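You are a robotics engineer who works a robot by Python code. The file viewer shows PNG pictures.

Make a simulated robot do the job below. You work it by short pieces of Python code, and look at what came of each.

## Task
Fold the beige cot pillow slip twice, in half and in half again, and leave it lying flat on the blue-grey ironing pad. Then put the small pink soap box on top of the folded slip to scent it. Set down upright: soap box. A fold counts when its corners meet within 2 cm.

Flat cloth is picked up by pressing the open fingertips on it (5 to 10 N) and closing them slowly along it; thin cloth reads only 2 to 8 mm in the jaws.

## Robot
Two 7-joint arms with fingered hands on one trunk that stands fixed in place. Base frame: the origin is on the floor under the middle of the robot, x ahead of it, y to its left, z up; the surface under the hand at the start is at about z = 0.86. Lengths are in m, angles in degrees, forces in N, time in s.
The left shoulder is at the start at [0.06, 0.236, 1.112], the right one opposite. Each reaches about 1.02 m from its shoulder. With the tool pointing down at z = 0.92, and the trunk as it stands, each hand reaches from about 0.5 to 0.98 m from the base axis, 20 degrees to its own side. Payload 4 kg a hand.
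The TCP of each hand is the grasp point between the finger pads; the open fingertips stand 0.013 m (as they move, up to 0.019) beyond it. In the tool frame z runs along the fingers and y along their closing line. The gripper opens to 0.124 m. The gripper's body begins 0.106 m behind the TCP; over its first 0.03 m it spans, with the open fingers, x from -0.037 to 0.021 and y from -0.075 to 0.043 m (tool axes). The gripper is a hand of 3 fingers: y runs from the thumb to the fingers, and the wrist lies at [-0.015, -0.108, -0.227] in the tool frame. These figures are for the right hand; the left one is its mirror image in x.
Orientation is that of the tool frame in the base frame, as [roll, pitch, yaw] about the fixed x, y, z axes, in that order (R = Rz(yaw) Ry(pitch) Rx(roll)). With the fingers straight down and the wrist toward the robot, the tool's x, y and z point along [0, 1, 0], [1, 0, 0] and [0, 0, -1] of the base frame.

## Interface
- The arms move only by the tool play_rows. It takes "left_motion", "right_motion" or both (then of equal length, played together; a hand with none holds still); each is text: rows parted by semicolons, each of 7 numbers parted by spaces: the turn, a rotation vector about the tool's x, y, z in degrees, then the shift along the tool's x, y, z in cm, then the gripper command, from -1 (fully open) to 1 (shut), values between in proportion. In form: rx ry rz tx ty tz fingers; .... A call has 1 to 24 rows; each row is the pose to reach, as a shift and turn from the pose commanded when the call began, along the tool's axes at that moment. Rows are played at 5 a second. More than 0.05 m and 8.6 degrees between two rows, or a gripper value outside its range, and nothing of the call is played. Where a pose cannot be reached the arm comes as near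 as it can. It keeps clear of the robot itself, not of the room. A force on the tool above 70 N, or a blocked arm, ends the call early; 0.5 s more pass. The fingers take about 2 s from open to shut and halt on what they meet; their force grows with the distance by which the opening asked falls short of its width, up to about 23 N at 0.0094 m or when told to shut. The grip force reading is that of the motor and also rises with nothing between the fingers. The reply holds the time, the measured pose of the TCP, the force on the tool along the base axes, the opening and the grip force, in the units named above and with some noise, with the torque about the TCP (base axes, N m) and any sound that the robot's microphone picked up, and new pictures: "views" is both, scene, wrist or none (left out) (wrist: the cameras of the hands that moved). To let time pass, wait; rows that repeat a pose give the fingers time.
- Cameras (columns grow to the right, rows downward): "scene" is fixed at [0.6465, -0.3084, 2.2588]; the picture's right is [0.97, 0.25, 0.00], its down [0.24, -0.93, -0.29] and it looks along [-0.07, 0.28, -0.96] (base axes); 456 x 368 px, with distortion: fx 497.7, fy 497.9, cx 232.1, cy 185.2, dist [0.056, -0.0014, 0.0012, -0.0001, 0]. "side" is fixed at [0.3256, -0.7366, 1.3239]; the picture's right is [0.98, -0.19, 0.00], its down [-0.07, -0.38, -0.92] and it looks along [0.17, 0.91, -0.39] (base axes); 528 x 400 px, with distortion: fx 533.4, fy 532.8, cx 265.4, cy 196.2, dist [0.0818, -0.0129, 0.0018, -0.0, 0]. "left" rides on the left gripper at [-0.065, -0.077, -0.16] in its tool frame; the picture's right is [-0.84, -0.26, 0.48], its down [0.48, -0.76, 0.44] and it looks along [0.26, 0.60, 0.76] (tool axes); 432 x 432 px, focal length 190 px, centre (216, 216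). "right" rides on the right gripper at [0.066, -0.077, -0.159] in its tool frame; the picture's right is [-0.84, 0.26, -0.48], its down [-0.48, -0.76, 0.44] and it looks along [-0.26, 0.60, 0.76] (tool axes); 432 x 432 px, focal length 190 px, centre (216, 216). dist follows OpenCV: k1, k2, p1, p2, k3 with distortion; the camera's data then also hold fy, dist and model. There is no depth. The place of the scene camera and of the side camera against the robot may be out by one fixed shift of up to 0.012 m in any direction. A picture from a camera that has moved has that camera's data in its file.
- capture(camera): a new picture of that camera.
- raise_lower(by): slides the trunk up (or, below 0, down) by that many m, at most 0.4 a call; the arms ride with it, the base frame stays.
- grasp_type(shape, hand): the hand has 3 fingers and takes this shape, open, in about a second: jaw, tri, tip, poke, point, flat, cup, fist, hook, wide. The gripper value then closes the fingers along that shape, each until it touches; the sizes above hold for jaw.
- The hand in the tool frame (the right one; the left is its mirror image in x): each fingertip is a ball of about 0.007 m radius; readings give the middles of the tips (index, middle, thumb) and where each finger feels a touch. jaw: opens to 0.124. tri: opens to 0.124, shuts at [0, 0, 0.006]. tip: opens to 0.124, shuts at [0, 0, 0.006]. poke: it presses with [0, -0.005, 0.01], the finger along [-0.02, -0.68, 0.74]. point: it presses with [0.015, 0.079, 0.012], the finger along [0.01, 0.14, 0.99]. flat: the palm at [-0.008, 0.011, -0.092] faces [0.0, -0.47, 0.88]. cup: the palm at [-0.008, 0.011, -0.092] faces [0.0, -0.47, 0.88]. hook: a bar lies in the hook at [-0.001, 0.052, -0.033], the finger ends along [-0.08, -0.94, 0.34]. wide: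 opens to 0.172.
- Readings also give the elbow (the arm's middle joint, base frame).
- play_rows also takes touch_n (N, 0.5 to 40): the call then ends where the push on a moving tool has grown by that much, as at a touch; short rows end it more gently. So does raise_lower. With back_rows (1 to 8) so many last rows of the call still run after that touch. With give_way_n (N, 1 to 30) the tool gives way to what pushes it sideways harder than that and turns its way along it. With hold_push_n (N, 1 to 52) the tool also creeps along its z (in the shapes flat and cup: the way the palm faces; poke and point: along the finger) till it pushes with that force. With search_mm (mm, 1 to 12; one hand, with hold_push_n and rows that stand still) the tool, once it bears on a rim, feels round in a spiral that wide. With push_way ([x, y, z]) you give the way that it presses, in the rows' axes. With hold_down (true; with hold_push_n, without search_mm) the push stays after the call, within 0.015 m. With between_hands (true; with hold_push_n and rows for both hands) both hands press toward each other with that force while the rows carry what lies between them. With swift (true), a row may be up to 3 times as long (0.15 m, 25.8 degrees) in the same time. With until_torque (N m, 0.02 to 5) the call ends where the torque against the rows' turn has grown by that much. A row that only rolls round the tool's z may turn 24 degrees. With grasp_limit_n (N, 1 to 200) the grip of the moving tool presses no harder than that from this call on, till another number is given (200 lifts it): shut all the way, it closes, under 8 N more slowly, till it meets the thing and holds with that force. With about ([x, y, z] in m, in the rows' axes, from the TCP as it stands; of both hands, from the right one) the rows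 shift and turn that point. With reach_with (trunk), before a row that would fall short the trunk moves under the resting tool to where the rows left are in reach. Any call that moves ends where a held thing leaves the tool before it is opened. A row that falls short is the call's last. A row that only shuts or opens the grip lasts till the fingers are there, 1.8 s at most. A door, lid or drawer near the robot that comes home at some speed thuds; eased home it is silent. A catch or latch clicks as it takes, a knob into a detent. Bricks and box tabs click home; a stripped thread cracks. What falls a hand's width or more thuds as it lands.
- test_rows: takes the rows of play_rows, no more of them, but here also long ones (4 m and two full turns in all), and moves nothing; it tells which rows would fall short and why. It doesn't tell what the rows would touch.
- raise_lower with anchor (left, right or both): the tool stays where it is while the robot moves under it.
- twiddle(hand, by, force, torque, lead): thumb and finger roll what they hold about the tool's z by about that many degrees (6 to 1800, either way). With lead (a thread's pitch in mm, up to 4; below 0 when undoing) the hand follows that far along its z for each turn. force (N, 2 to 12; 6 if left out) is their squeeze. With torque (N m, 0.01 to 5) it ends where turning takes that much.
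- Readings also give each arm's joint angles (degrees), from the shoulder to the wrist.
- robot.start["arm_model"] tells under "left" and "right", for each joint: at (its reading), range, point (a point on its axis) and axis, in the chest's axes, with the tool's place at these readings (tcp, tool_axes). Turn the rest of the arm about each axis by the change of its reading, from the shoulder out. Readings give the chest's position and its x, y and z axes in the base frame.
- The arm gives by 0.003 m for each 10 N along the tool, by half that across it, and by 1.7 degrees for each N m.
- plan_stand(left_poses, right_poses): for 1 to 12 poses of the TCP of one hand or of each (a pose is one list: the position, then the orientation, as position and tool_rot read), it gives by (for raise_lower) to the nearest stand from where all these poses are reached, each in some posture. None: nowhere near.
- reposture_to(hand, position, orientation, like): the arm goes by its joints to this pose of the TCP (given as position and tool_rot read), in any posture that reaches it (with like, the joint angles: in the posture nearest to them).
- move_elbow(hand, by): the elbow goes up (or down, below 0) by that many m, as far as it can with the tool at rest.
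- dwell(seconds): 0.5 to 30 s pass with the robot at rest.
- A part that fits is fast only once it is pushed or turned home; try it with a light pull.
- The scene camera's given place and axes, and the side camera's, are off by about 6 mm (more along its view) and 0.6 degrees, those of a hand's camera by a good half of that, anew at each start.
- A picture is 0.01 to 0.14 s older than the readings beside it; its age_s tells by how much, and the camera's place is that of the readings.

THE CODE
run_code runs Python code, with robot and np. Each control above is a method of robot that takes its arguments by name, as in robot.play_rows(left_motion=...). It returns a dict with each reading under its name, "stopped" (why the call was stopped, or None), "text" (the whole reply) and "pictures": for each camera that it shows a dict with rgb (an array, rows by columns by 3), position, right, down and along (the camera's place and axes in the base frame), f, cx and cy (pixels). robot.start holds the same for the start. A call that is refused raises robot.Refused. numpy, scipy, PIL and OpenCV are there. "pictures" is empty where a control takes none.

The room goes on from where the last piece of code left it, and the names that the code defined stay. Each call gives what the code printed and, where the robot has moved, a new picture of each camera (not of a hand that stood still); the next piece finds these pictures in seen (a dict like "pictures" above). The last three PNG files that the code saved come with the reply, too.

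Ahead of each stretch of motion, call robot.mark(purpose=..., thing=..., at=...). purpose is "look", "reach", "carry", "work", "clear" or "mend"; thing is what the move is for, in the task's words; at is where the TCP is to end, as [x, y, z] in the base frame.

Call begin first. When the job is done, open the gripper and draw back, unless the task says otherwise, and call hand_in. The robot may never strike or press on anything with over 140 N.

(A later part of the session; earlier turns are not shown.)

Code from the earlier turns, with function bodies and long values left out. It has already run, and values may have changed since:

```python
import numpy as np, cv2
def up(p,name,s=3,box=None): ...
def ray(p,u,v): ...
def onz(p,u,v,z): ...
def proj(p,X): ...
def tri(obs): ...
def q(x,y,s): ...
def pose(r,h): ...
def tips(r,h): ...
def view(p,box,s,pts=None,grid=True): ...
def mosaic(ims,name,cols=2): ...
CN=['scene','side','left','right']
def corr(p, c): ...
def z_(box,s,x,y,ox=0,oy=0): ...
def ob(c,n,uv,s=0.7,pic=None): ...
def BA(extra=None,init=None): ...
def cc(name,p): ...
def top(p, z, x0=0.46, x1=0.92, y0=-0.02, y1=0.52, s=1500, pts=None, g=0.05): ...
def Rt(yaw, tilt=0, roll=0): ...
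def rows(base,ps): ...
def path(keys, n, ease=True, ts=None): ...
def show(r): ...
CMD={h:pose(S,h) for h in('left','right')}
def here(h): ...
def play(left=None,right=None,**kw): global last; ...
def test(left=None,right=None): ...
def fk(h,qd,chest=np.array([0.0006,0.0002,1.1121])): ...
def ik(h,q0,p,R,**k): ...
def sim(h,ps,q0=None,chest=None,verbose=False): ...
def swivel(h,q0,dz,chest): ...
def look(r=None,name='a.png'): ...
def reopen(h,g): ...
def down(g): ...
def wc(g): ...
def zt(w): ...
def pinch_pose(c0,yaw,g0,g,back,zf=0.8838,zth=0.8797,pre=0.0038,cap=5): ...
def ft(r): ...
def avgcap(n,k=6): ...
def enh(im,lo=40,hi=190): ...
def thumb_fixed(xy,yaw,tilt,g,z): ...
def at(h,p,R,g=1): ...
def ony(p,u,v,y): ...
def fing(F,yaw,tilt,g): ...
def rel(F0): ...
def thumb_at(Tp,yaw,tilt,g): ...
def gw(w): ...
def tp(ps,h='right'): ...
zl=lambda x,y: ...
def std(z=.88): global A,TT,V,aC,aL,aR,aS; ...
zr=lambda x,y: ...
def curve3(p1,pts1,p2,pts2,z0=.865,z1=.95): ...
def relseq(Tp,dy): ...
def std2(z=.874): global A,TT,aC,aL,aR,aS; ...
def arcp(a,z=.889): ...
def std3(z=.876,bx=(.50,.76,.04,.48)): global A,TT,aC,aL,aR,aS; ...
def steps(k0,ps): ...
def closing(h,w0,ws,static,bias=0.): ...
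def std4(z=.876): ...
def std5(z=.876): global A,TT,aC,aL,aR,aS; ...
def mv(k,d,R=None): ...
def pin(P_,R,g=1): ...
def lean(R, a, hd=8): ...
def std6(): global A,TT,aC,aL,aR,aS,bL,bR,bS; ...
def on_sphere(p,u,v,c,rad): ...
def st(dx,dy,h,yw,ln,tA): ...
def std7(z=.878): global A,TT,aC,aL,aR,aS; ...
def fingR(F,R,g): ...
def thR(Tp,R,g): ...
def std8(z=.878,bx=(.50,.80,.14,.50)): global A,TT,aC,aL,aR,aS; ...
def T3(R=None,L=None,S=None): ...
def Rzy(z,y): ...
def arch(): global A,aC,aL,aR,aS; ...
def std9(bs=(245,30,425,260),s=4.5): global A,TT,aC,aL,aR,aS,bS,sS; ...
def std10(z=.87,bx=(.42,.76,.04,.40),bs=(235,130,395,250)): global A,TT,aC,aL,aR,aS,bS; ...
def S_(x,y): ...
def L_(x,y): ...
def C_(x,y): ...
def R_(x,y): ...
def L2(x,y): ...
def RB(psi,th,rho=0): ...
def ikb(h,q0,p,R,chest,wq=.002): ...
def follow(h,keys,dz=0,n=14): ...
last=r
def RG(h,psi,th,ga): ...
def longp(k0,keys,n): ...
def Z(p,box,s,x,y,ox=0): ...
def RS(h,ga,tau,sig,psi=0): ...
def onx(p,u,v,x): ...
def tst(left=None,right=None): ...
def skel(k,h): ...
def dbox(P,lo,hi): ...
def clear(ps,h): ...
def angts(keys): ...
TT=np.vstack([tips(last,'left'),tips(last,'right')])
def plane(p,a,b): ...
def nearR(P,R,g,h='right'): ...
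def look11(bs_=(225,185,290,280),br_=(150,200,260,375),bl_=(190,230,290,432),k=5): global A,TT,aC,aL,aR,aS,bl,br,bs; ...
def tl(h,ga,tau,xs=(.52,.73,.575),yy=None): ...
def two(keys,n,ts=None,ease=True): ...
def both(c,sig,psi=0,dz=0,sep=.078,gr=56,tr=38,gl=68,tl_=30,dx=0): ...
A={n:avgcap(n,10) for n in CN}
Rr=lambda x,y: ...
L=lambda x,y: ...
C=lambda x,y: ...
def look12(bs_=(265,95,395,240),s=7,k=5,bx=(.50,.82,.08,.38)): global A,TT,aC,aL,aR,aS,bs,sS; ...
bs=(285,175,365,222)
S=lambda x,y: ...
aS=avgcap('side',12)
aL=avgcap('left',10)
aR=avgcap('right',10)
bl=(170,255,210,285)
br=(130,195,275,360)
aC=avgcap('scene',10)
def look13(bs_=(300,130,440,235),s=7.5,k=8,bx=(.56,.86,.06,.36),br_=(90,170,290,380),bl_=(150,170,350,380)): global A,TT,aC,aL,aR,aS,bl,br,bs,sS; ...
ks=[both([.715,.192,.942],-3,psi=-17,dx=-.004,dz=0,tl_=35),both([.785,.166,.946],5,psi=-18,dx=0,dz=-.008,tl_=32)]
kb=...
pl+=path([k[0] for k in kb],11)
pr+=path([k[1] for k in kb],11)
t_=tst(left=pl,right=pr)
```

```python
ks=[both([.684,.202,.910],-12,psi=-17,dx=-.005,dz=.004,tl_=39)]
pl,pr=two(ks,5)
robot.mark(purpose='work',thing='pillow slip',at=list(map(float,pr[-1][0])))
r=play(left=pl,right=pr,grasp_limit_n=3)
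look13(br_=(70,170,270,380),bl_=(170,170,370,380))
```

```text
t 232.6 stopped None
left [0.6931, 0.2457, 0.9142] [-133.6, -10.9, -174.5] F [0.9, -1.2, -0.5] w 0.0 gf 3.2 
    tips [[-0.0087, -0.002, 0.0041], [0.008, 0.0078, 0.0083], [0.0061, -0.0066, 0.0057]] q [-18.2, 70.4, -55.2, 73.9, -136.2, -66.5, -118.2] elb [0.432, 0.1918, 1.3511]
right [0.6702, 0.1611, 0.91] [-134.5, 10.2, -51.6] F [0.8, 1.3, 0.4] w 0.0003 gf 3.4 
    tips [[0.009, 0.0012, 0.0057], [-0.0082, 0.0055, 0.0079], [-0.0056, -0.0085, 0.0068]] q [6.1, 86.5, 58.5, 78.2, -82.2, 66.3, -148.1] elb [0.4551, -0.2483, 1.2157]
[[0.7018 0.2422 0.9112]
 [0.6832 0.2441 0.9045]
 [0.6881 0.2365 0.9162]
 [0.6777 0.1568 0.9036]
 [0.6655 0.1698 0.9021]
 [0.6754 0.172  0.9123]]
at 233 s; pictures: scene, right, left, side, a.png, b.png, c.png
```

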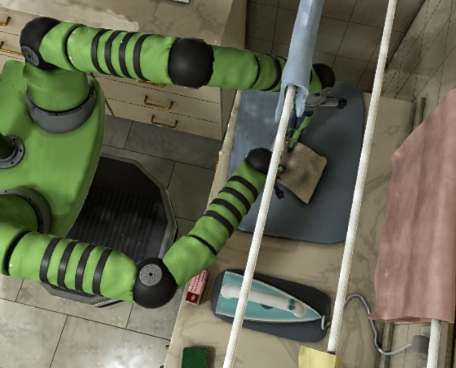

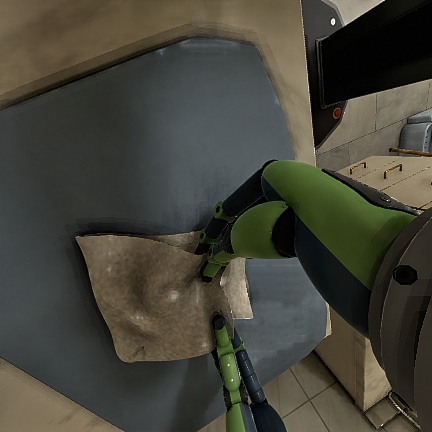

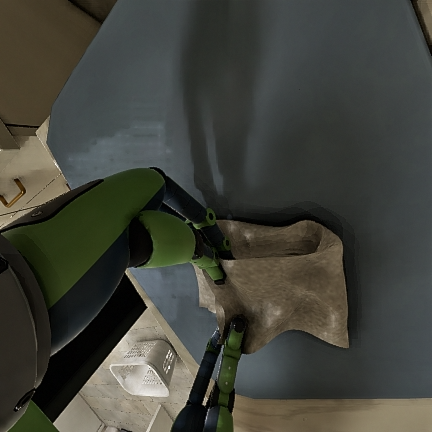

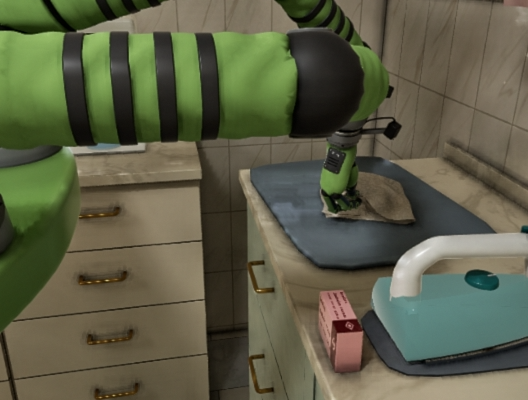

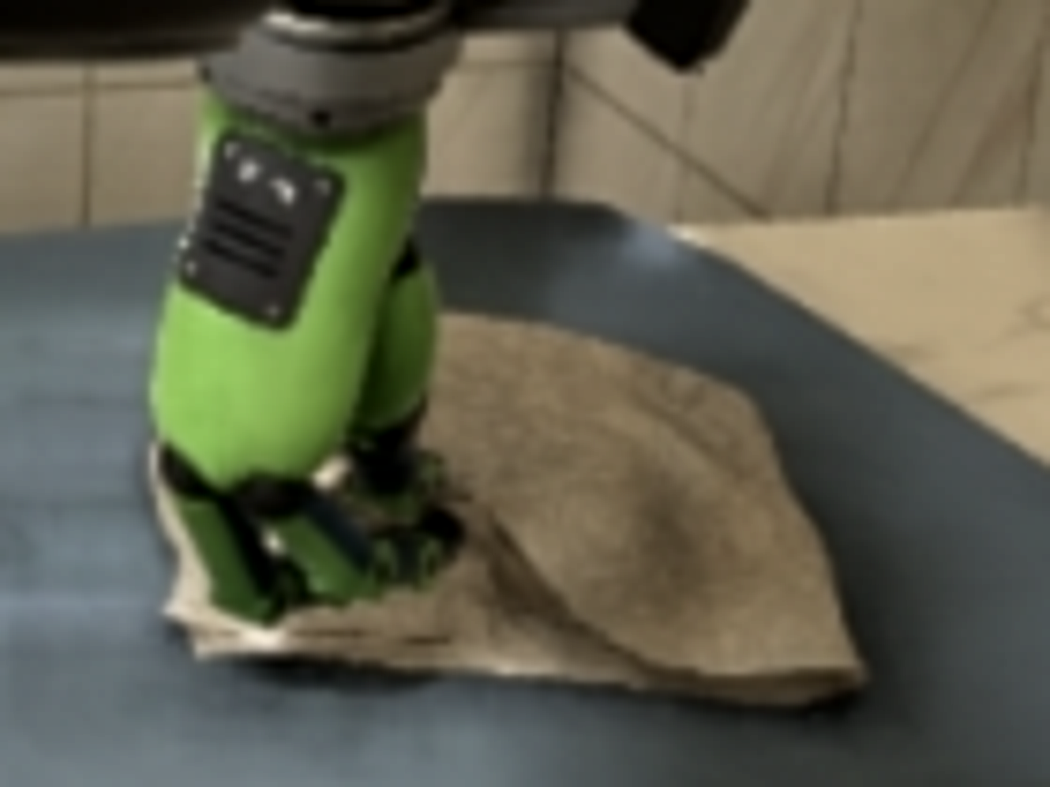

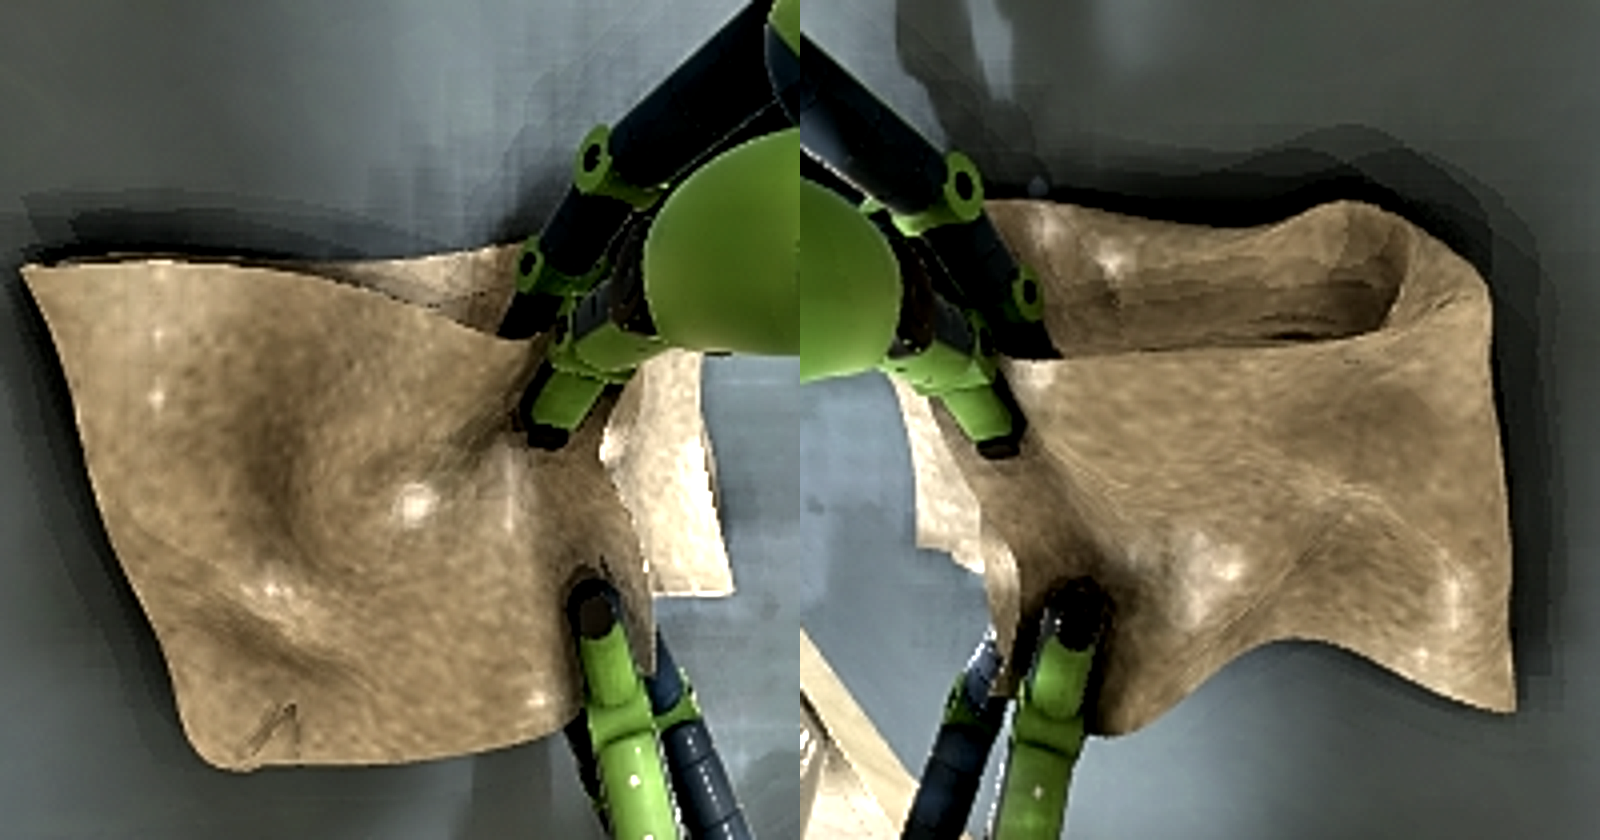

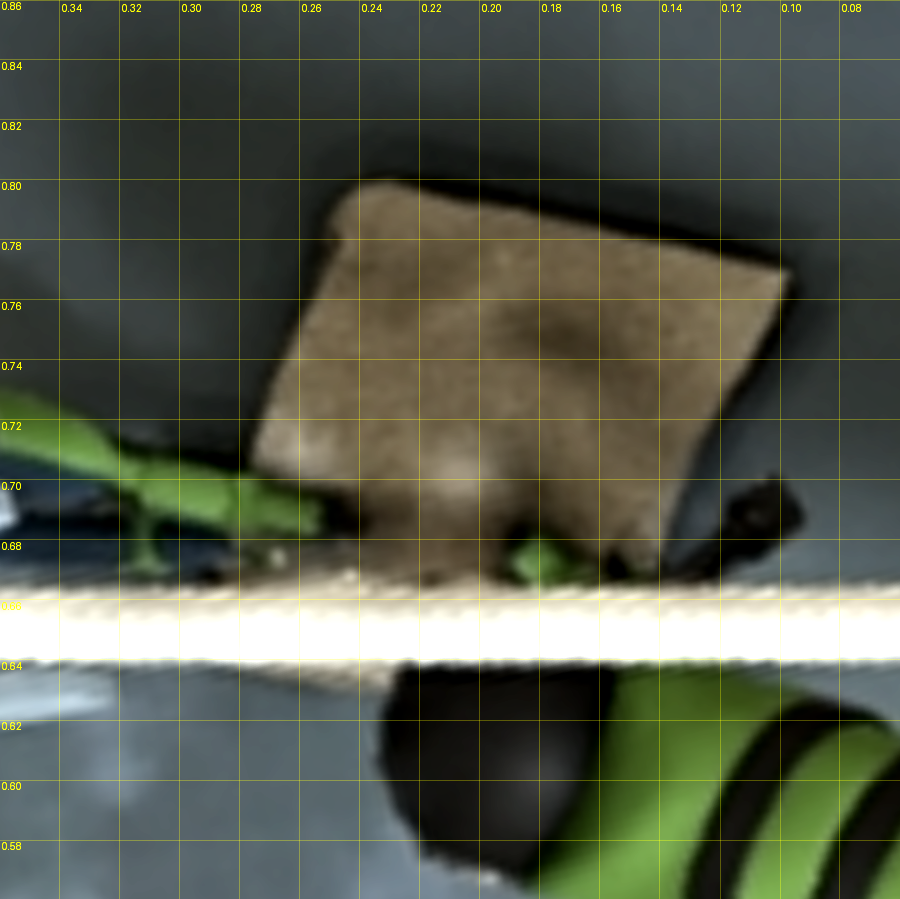

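```python
def fcen(k): return k[0]+k[1]@np.array([0,wc(k[2])/2,.005])
FRr=fcen(here('right'));FLl=fcen(here('left'));RR_=CMD['right'][1];RL_=CMD['left'][1]
ws=(.020,.027,.034,.036)
pl=[fingR(FLl,RL_,gw(w)) for w in ws];pr=[fingR(FRr,RR_,gw(w)) for w in ws]
print(tst(left=pl,right=pr))
robot.mark(purpose='clear',thing='pillow slip',at=list(map(float,pr[-1][0])))
r=play(left=pl,right=pr)
look13(br_=(70,170,280,380),bl_=(160,170,370,380))
```

```text
every row is in reach
t 233.9 stopped None
left [0.6961, 0.2393, 0.9242] [-133.6, -10.9, -174.7] F [0.1, -0.5, 0.9] w 0.0226 gf 0.0 
    tips [[-0.0077, 0.0176, 0.0057], [0.0088, 0.0181, 0.0046], [0.0004, -0.0194, 0.0086]] q [-19.1, 70.0, -55.3, 73.7, -136.4, -67.1, -117.3] elb [0.4321, 0.1869, 1.3543]
right [0.6778, 0.1644, 0.9183] [-134.7, 10.2, -51.7] F [0.7, 0.2, 0.5] w 0.0207 gf 0.1 
    tips [[0.0071, 0.0169, 0.0049], [-0.0086, 0.0185, 0.0049], [0.0004, -0.0187, 0.0084]] q [5.1, 86.4, 58.8, 76.3, -81.4, 67.0, -149.2] elb [0.4617, -0.2391, 1.221]
[[0.6997 0.2477 0.9064]
 [0.6836 0.2473 0.9099]
 [0.699  0.2199 0.9322]
 [0.6738 0.1559 0.9018]
 [0.6633 0.1674 0.9035]
 [0.6939 0.1749 0.9255]]
at 234 s; pictures: scene, right, left, side, a.png, b.png, c.png
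```

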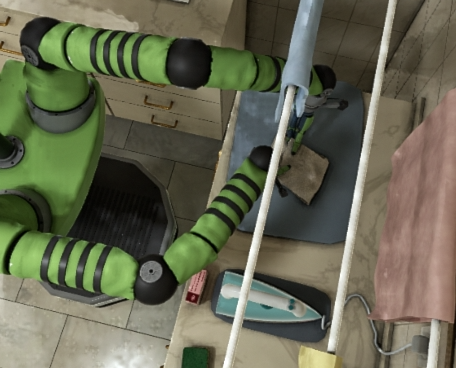

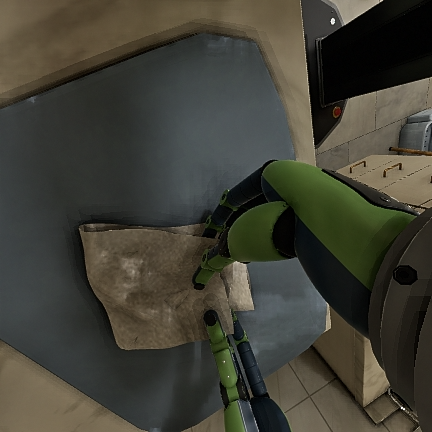

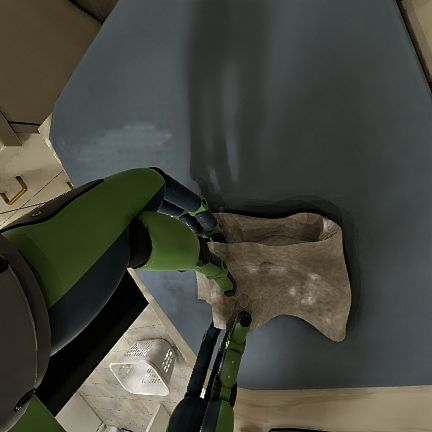

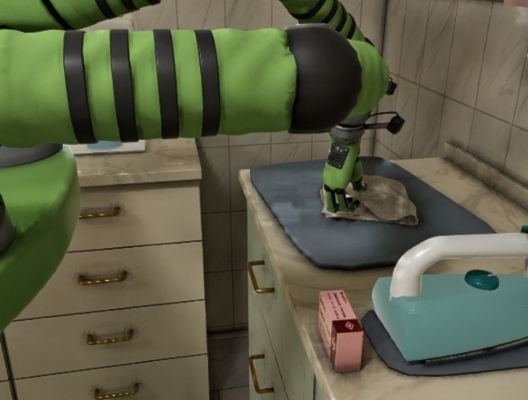

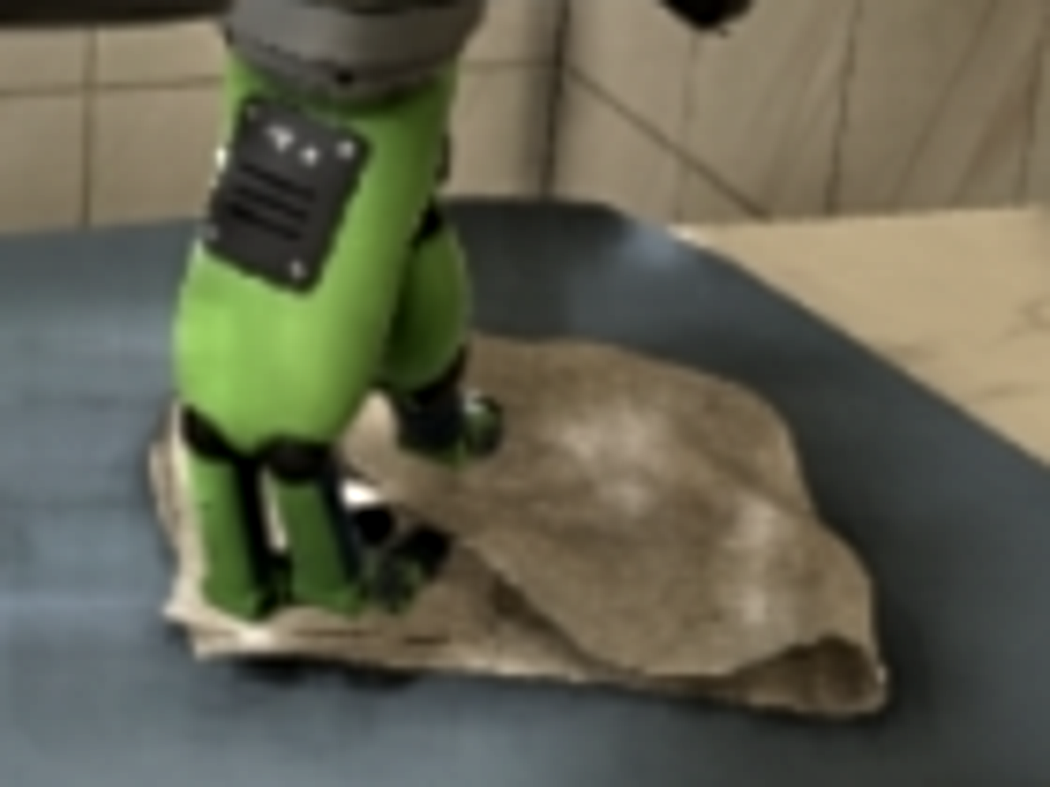

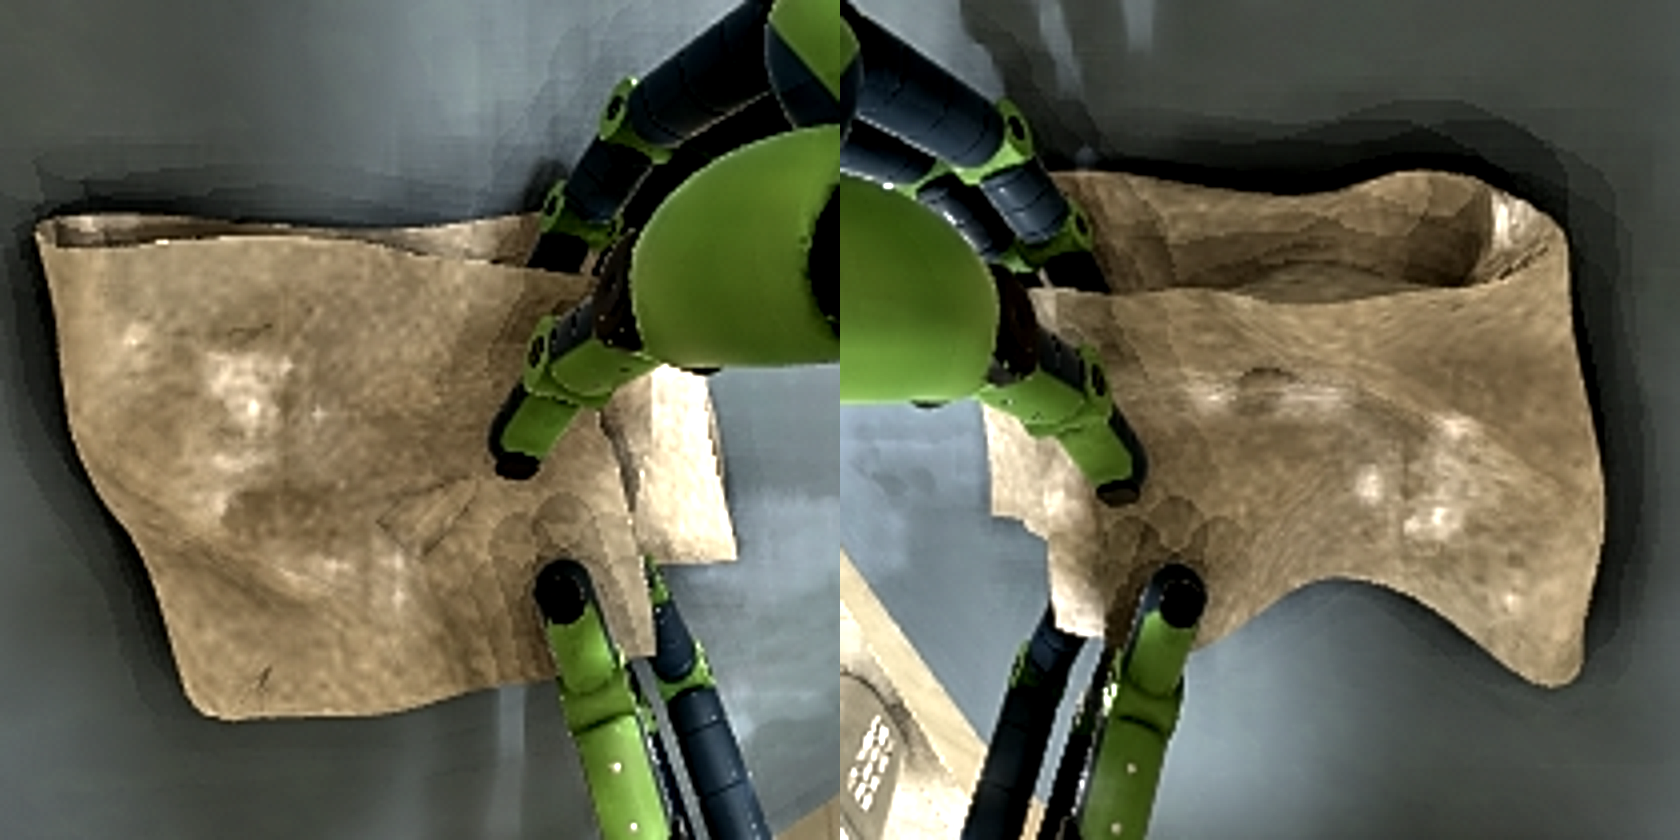

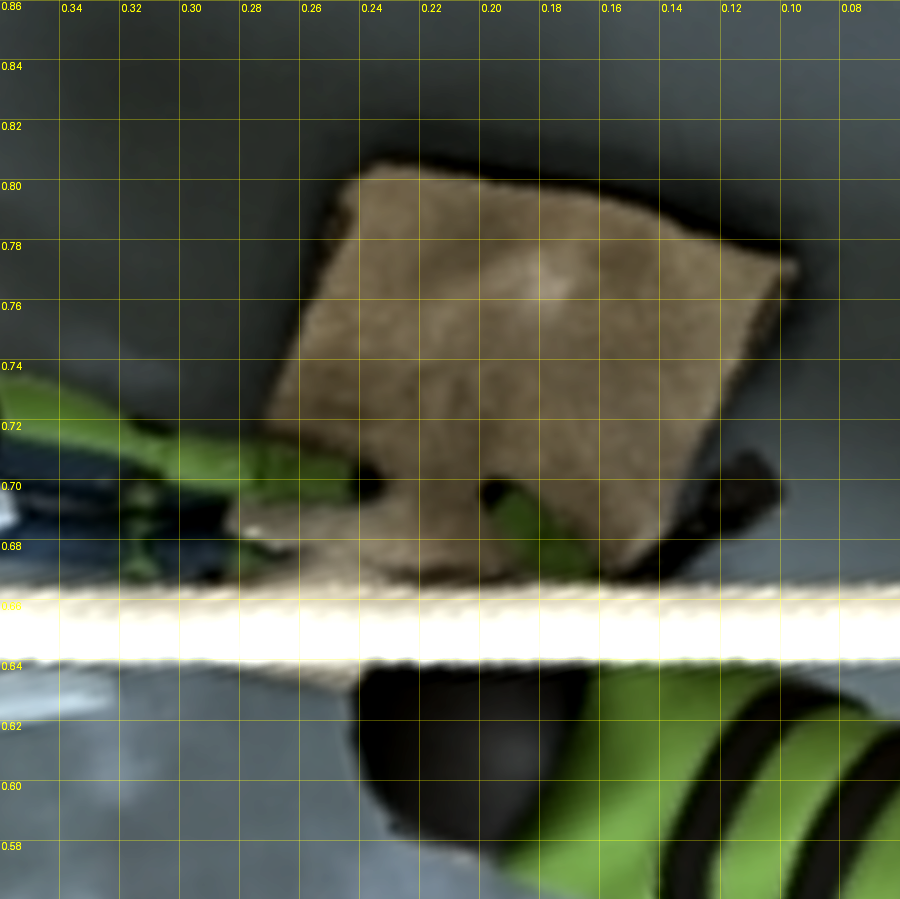

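```python
L=lambda x,y:Z(aL,bl,4,x,y,840);Rr=lambda x,y:Z(aR,br,4,x,y);S=lambda x,y:Z(aS,bs,7.5,x,y)
for nm,o in dict(FR=L(1055,630),NR=L(1105,636),RC=Rr(655,655),Nmid=Rr(603,412),Fmid=Rr(650,380)).items(): print(nm,[onz(*o,z).round(3).tolist() for z in(.905,.915,.925)])
print('free edge',tri([S(450,535),Rr(500,265)]),tri([S(390,500),Rr(590,280)]),tri([S(650,675),Rr(260,237)]))
print('loop top',tri([S(830,638),Rr(70,250)]),tri([S(885,690),Rr(37,232)]))
print('FL',onz(*L(993,515),.88),'LC',onz(*Rr(736,560),.891))
aL=avgcap('left',12);bl2=(190,280,250,345)
enh(view(aL,bl2,14,list(TT)),10,150).save('a.png')
aR=avgcap('right',12);br2=(190,215,265,345)
enh(view(aR,br2,7.5,list(TT)),10,130).save('b.png')
```

```text
FR [[0.631, 0.145, 0.905], [0.64, 0.155, 0.915], [0.65, 0.165, 0.925]]
NR [[0.648, 0.141, 0.905], [0.656, 0.151, 0.915], [0.664, 0.161, 0.925]]
RC [[0.685, 0.295, 0.905], [0.685, 0.281, 0.915], [0.685, 0.267, 0.925]]
Nmid [[0.672, 0.196, 0.905], [0.673, 0.187, 0.915], [0.674, 0.179, 0.925]]
Fmid [[0.656, 0.193, 0.905], [0.658, 0.185, 0.915], [0.66, 0.176, 0.925]]
free edge (array([0.6784, 0.1419, 0.9081]), [0.0047, 0.0047]) (array([0.6623, 0.1503, 0.9161]), [0.0023, 0.0023]) (array([0.7291, 0.1225, 0.8753]), [0.0065, 0.0065])
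loop top (array([0.7626, 0.101 , 0.8938]), [0.0038, 0.0038]) (array([0.7747, 0.0974, 0.8795]), [0.0017, 0.0017])
FL [0.6105 0.173  0.88  ] LC [0.6462 0.2925 0.891 ]
at 234 s; pictures: a.png, b.png
```

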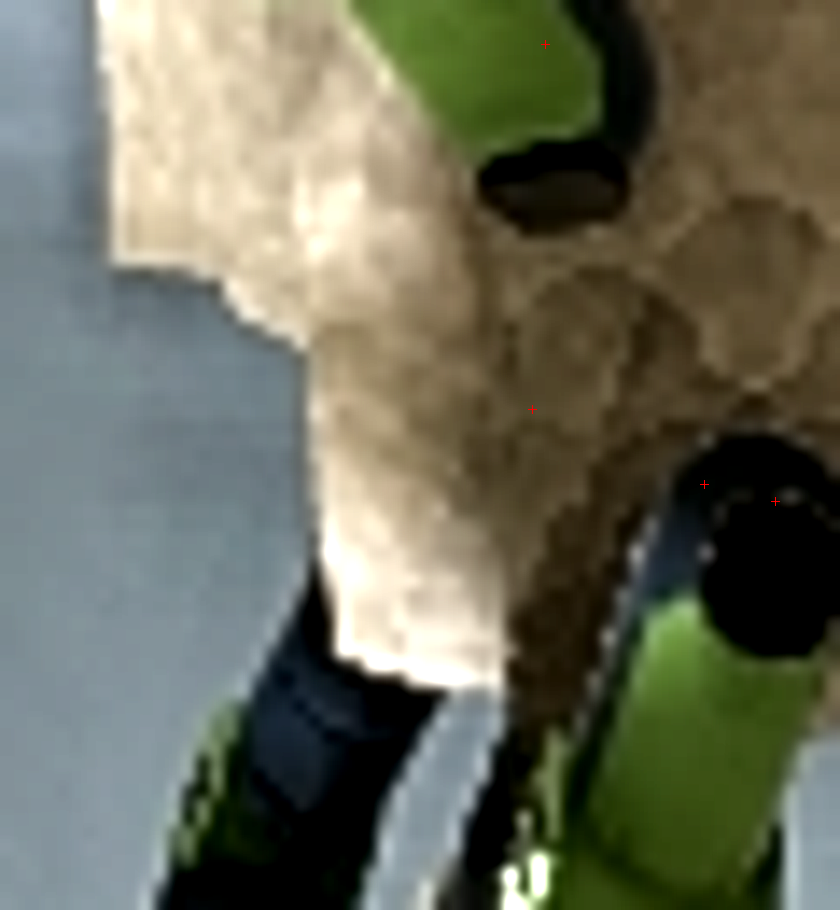

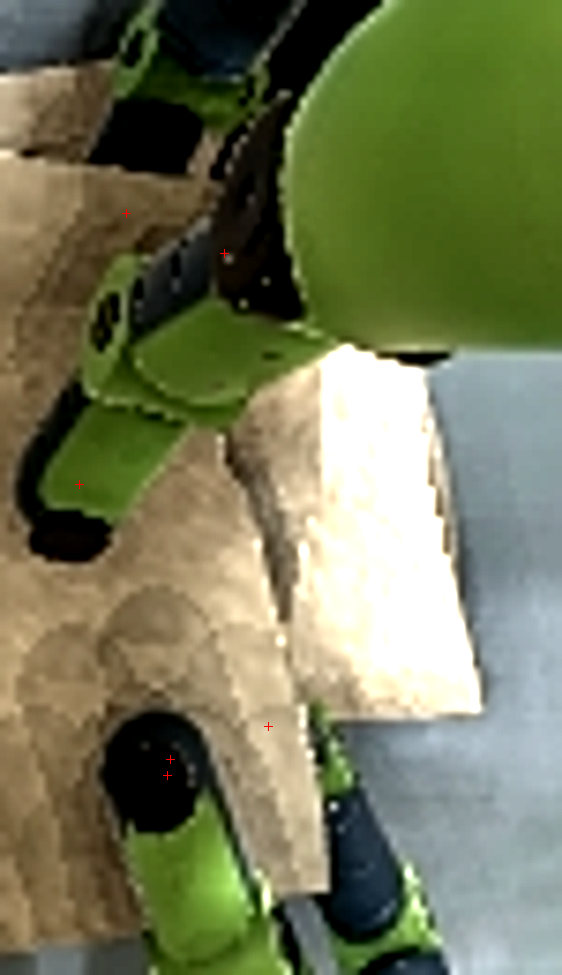

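```python
ws=(.028,.021,.017)
pl=[fingR(FLl,RL_,gw(w)) for w in ws]+[fingR(FLl,RL_,1)]*2;pr=[fingR(FRr,RR_,gw(w)) for w in ws]+[fingR(FRr,RR_,1)]*2
robot.mark(purpose='work',thing='pillow slip',at=list(map(float,pr[-1][0]+[-.027,.008,-.006])))
r=play(left=pl,right=pr,grasp_limit_n=3)
print(tips(last,'left'),tips(last,'right'))
if min(last['left_grasp_force'],last['right_grasp_force'])>1:
    FL2=FLl+[-.035,.011,0];FR2=FRr+[-.027,.008,-.006]
    pl=path([here('left'),fingR(FL2,RL_,1)],6);pr=path([here('right'),fingR(FRr+[-.02,.006,-.001],RR_,1),fingR(FR2,RR_,1)],6)
    r=play(left=pl,right=pr)
look13(br_=(50,170,270,380),bl_=(170,170,390,380))
```

```text
t 235.4 stopped None
left [0.6943, 0.2453, 0.9144] [-133.6, -10.9, -174.7] F [-0.1, 0.2, -0.5] w 0.0 gf 2.8 
    tips [[-0.0086, 0.0047, 0.0058], [0.0086, 0.0032, 0.0064], [0.0007, -0.0102, 0.0065]] q [-18.2, 70.4, -55.1, 73.8, -136.3, -66.4, -118.1] elb [0.433, 0.191, 1.35]
right [0.6719, 0.1613, 0.91] [-134.5, 10.2, -51.7] F [0.0, -0.6, 0.1] w 0.0002 gf 2.8 
    tips [[0.0072, 0.0085, 0.0062], [-0.0089, 0.009, 0.006], [-0.001, -0.0085, 0.0069]] q [6.0, 86.3, 58.2, 78.0, -81.9, 66.1, -148.2] elb [0.4599, -0.2444, 1.2199]
[[0.7014 0.245  0.9055]
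 [0.6848 0.242  0.9094]
 [0.6952 0.2336 0.9174]] [[0.6739 0.1562 0.8985]
 [0.6637 0.1684 0.9011]
 [0.68   0.1686 0.9114]]
t 239.6 stopped None
left [0.6591, 0.258, 0.9153] [-133.7, -11.0, -174.5] F [0.0, 0.6, -1.1] w 0.0 gf 3.3 
    tips [[-0.0081, 0.0052, 0.0054], [0.0075, 0.004, 0.0063], [0.0006, -0.0102, 0.0074]] q [-20.4, 67.0, -56.0, 82.7, -136.0, -63.0, -122.5] elb [0.421, 0.1885, 1.3708]
right [0.6443, 0.169, 0.9044] [-134.5, 10.1, -51.7] F [0.4, 0.3, -0.8] w 0.0002 gf 2.8 
    tips [[0.0072, 0.0085, 0.0062], [-0.0089, 0.009, 0.006], [-0.001, -0.0085, 0.0069]] q [5.8, 85.2, 57.0, 83.1, -82.7, 64.5, -143.4] elb [0.4594, -0.2459, 1.2212]
[[0.6656 0.2583 0.9064]
 [0.6506 0.2554 0.9096]
 [0.6601 0.2456 0.9176]
 [0.6464 0.1639 0.8929]
 [0.6361 0.1761 0.8955]
 [0.6524 0.1763 0.9058]]
at 240 s; pictures: scene, right, left, side, a.png, b.png, c.png
```

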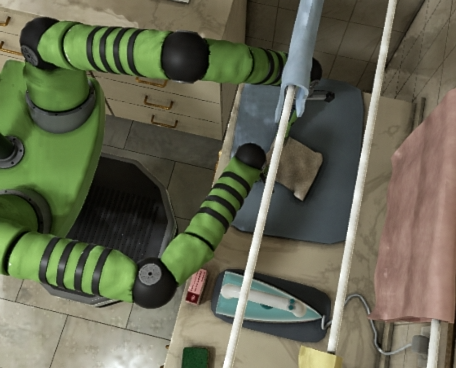

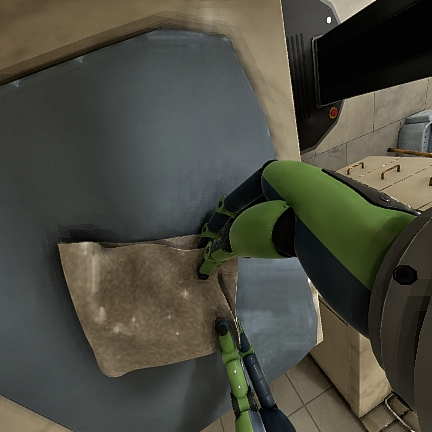

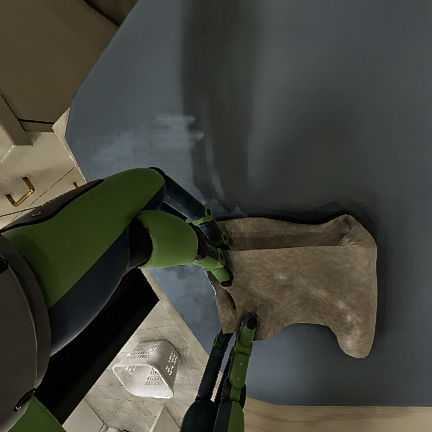

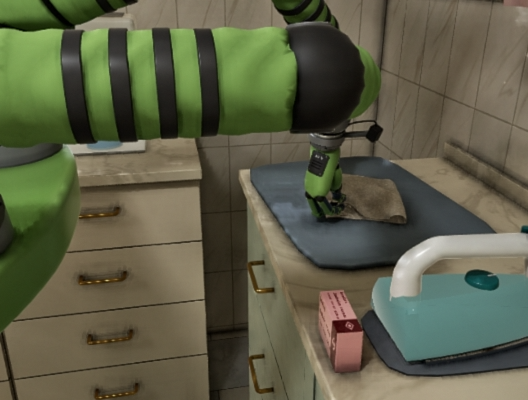

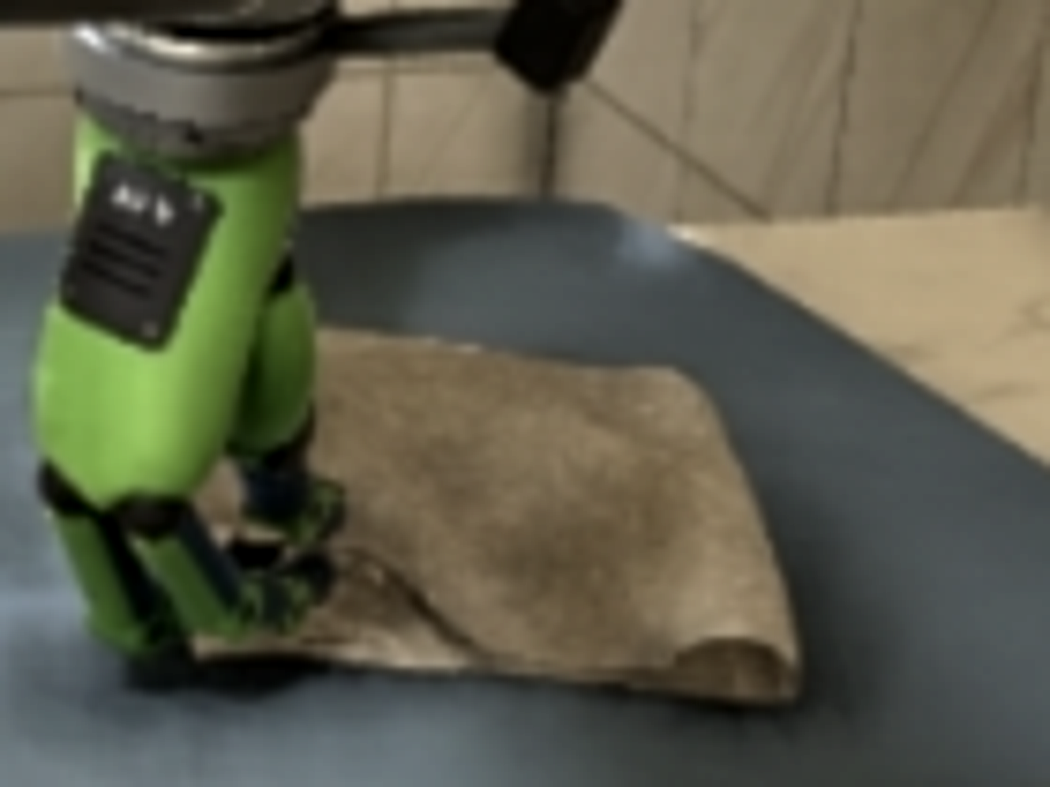

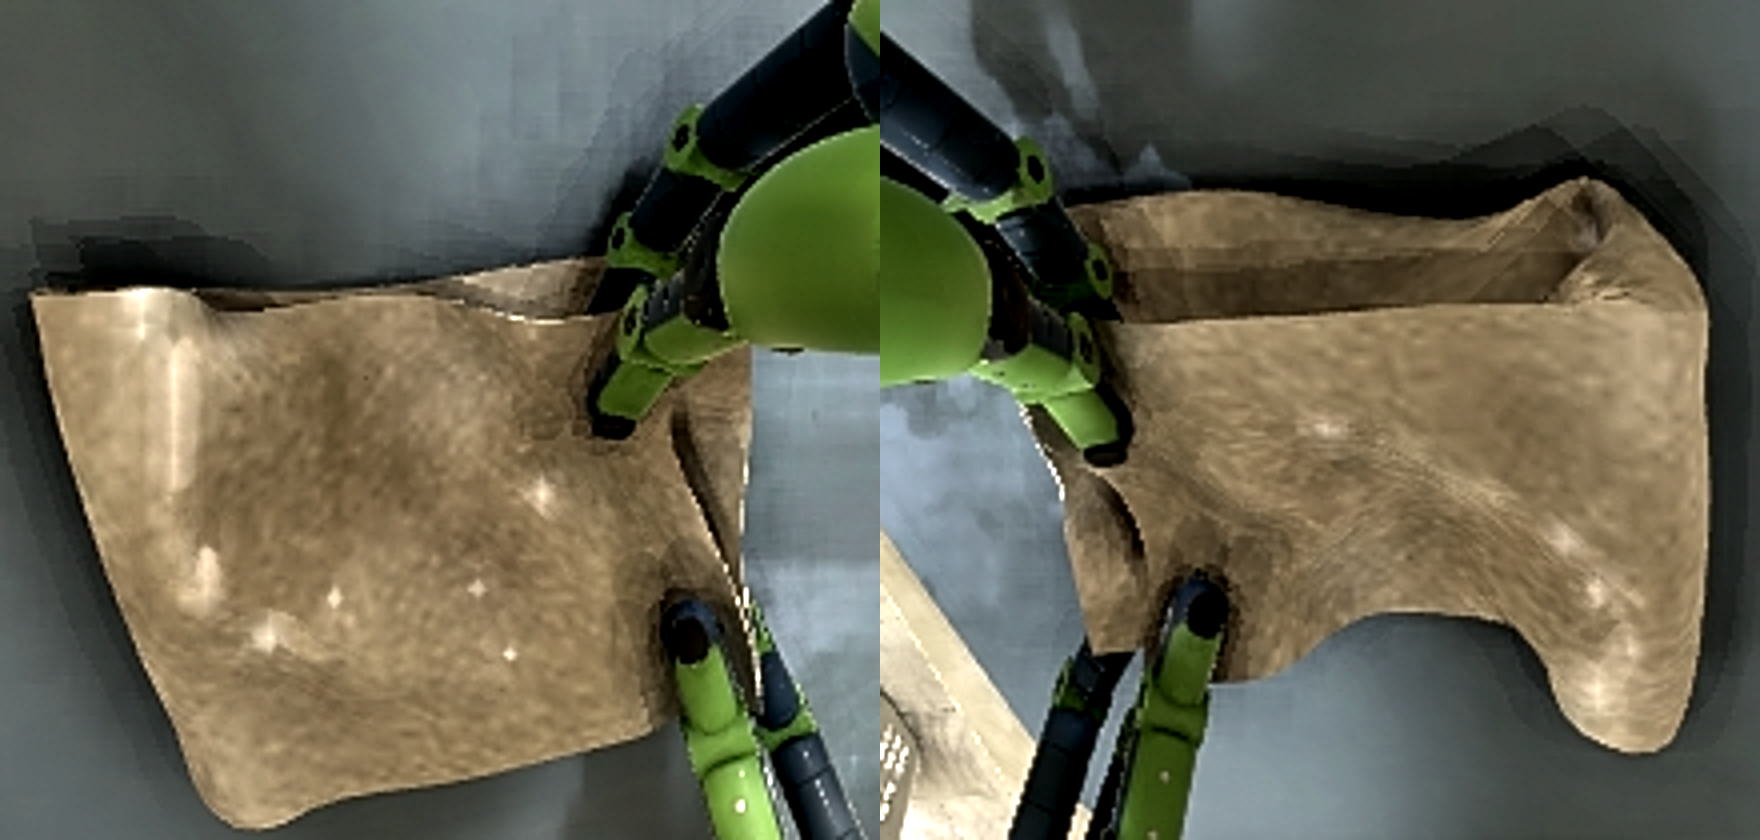

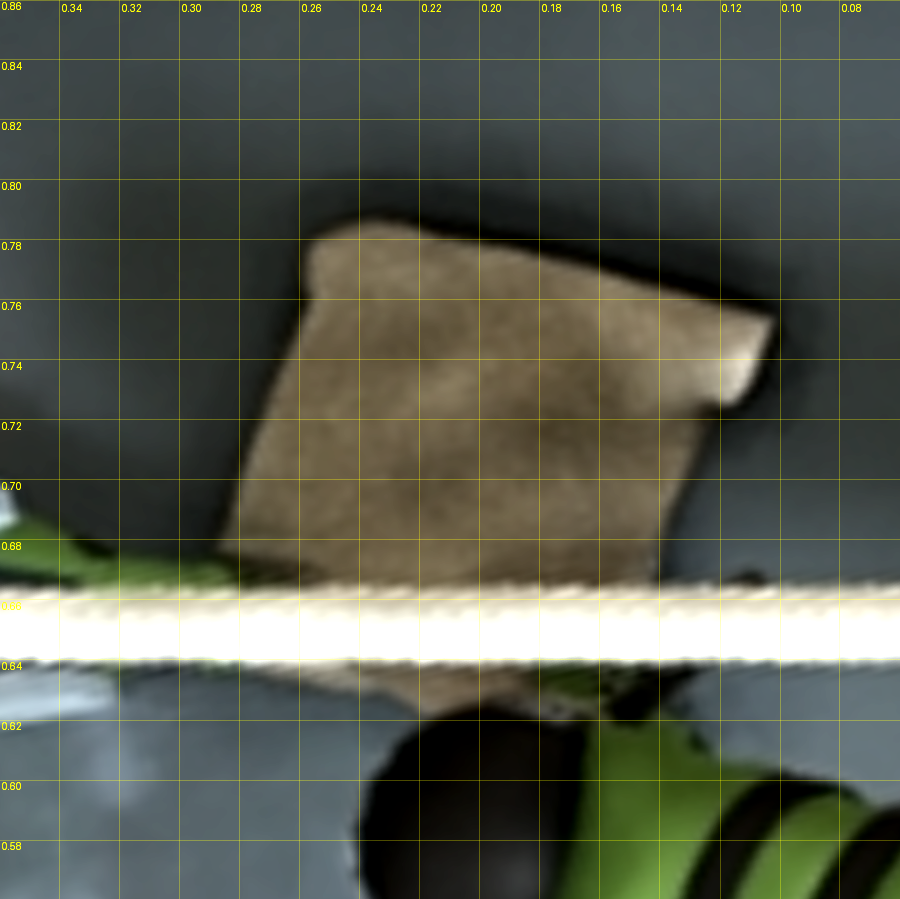

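```python
L=lambda x,y:Z(aL,bl,4,x,y,880);Rr=lambda x,y:Z(aR,br,4,x,y);S=lambda x,y:Z(aS,bs,7.5,x,y)
print('Nmid',tri([Rr(672,420),L(1143,560)]),'Fmid',tri([Rr(750,400),L(1075,585)]))
for nm,o in dict(FR=L(1092,652),NR=L(1145,650),RC=Rr(762,712)).items(): print(nm,[onz(*o,z).round(3).tolist() for z in(.9,.905,.91,.915,.92)])
print('NL',onz(*S(195,657),.874))
aL=avgcap('left',12);bl2=(200,270,265,350)
enh(view(aL,bl2,12,list(TT)),10,130).save('a.png')
enh(view(aS,(305,185,365,228),16,list(TT)),5,150).save('b.png')
```

```text
Nmid (array([0.6418, 0.1903, 0.9049]), [0.0015, 0.0015]) Fmid (array([0.6219, 0.1908, 0.9107]), [0.0016, 0.0016])
FR [[0.604, 0.156, 0.9], [0.608, 0.161, 0.905], [0.613, 0.166, 0.91], [0.617, 0.171, 0.915], [0.621, 0.177, 0.92]]
NR [[0.622, 0.154, 0.9], [0.626, 0.16, 0.905], [0.63, 0.165, 0.91], [0.633, 0.17, 0.915], [0.637, 0.175, 0.92]]
RC [[0.651, 0.318, 0.9], [0.651, 0.31, 0.905], [0.651, 0.302, 0.91], [0.651, 0.294, 0.915], [0.651, 0.286, 0.92]]
NL [0.6128 0.1576 0.874 ]
at 240 s; pictures: a.png, b.png
```

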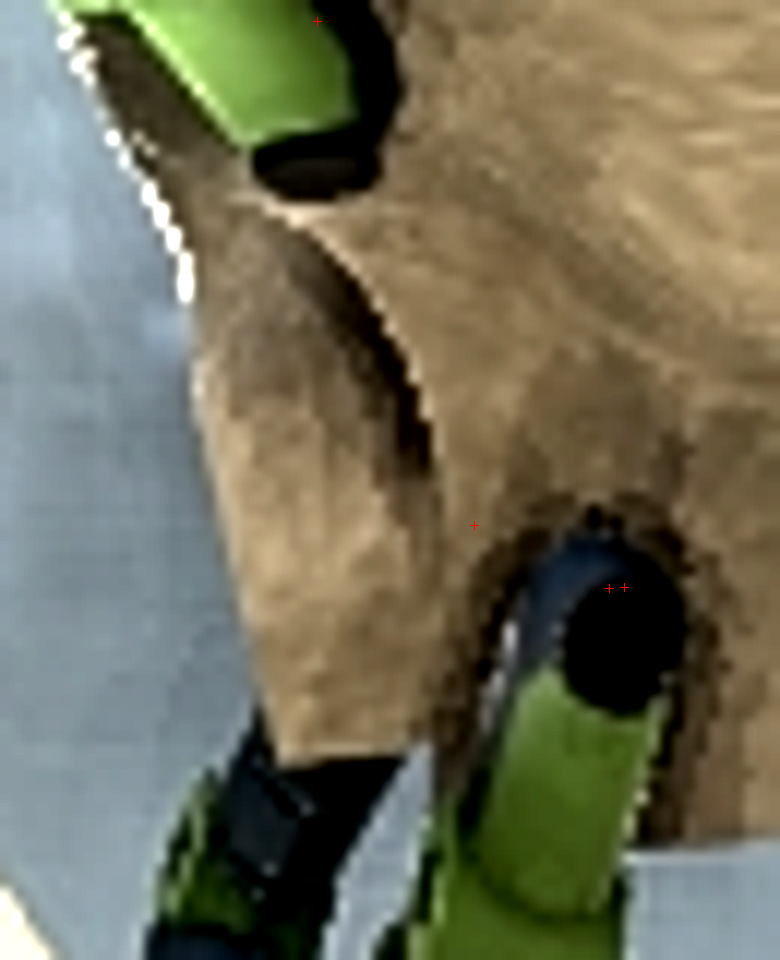

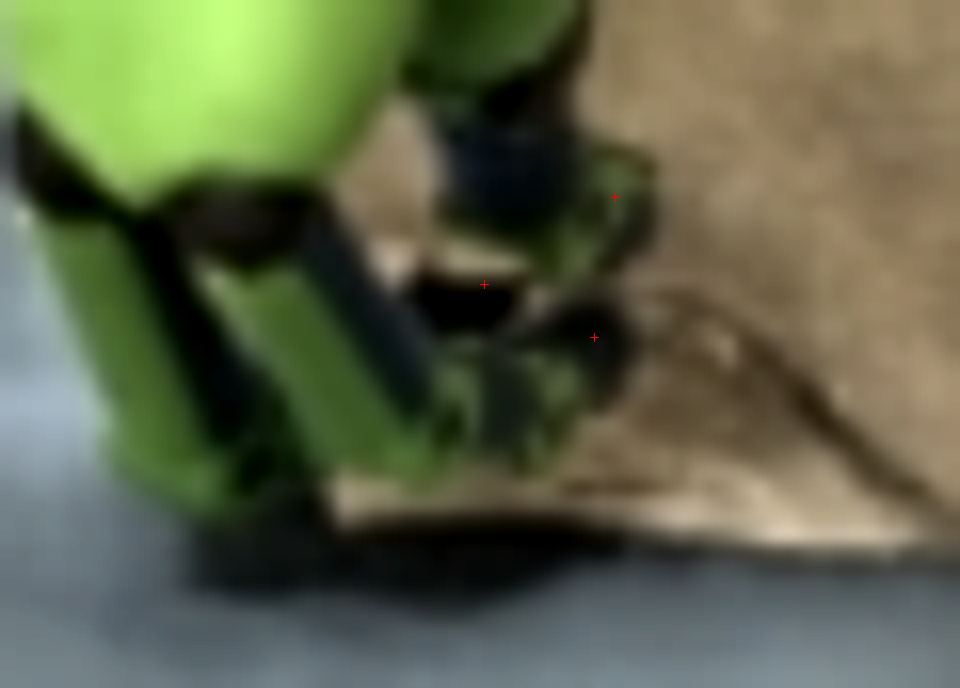

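```python
g32=gw(.032)
dR=np.array([np.cos(np.radians(48)),np.sin(np.radians(48)),0]);dL=np.array([np.cos(np.radians(-85)),np.sin(np.radians(-85)),0])
RR2=RS('right',56,50,-8,-17);RL2=RS('left',68,50,-8,-17)
pl=[fingR(FL2,RL_,gw(w)) for w in(.021,.028,.032)];pr=[fingR(FR2,RR_,gw(w)) for w in(.021,.028,.032)]
kl=[pl[-1],fingR(FL2-.02*dL+[0,0,-.002],RL2,g32),fingR(FL2-.048*dL+[0,0,0],RL2,g32),fingR(FL2-.075*dL+[0,0,.035],RL2,gw(.04))]
kr=[pr[-1],fingR(FR2-.016*dR+[0,0,-.001],RR2,g32),fingR(FR2-.040*dR+[0,0,.001],RR2,g32),fingR(FR2-.052*dR+[0,0,.025],RS('right',56,62,-8,-17),gw(.04))]
pl+=path(kl,10,ts=[0,.35,.7,1],ease=False);pr+=path(kr,10,ts=[0,.35,.7,1],ease=False)
print(steps(here('left'),pl),steps(here('right'),pr),tst(left=pl,right=pr))
print(min((skel(k,'left')[0][:,2]-skel(k,'left')[1]).min() for k in pl),min((skel(k,'right')[0][:,2]-skel(k,'right')[1]).min() for k in pr))
robot.mark(purpose='clear',thing='pillow slip',at=list(map(float,pr[-1][0])))
r=play(left=pl,right=pr,grasp_limit_n=200)
look13(br_=(40,170,280,400),bl_=(160,170,400,400))
```

```text
(np.float64(0.0191), np.float64(2.9)) (np.float64(0.0107), np.float64(4.0)) every row is in reach
0.8961437699438286 0.886776491118003
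t 243.1 stopped None
left [0.6523, 0.3182, 0.9586] [-143.1, -7.2, -174.7] F [0.1, -0.1, 0.0] w 0.025 gf 0.1 
    tips [[-0.0083, 0.0194, 0.005], [0.0089, 0.0198, 0.0048], [0.0003, -0.0191, 0.0082]] q [-24.4, 63.2, -63.2, 86.0, -141.9, -59.7, -123.1] elb [0.4052, 0.1802, 1.4007]
right [0.622, 0.1396, 0.9332] [-156.3, 6.7, -51.3] F [0.1, 0.1, -0.8] w 0.0254 gf 0.1 
    tips [[0.0087, 0.0198, 0.0051], [-0.009, 0.0207, 0.0045], [0.0002, -0.0214, 0.0078]] q [-3.0, 84.4, 56.7, 67.9, -67.1, 89.0, -153.5] elb [0.4555, -0.1935, 1.2435]
[[0.6574 0.3312 0.942 ]
 [0.6403 0.3301 0.9441]
 [0.6545 0.2981 0.9635]
 [0.6139 0.124  0.9196]
 [0.6021 0.137  0.9219]
 [0.64   0.1535 0.9346]]
at 243 s; pictures: scene, right, left, side, a.png, b.png, c.png
```

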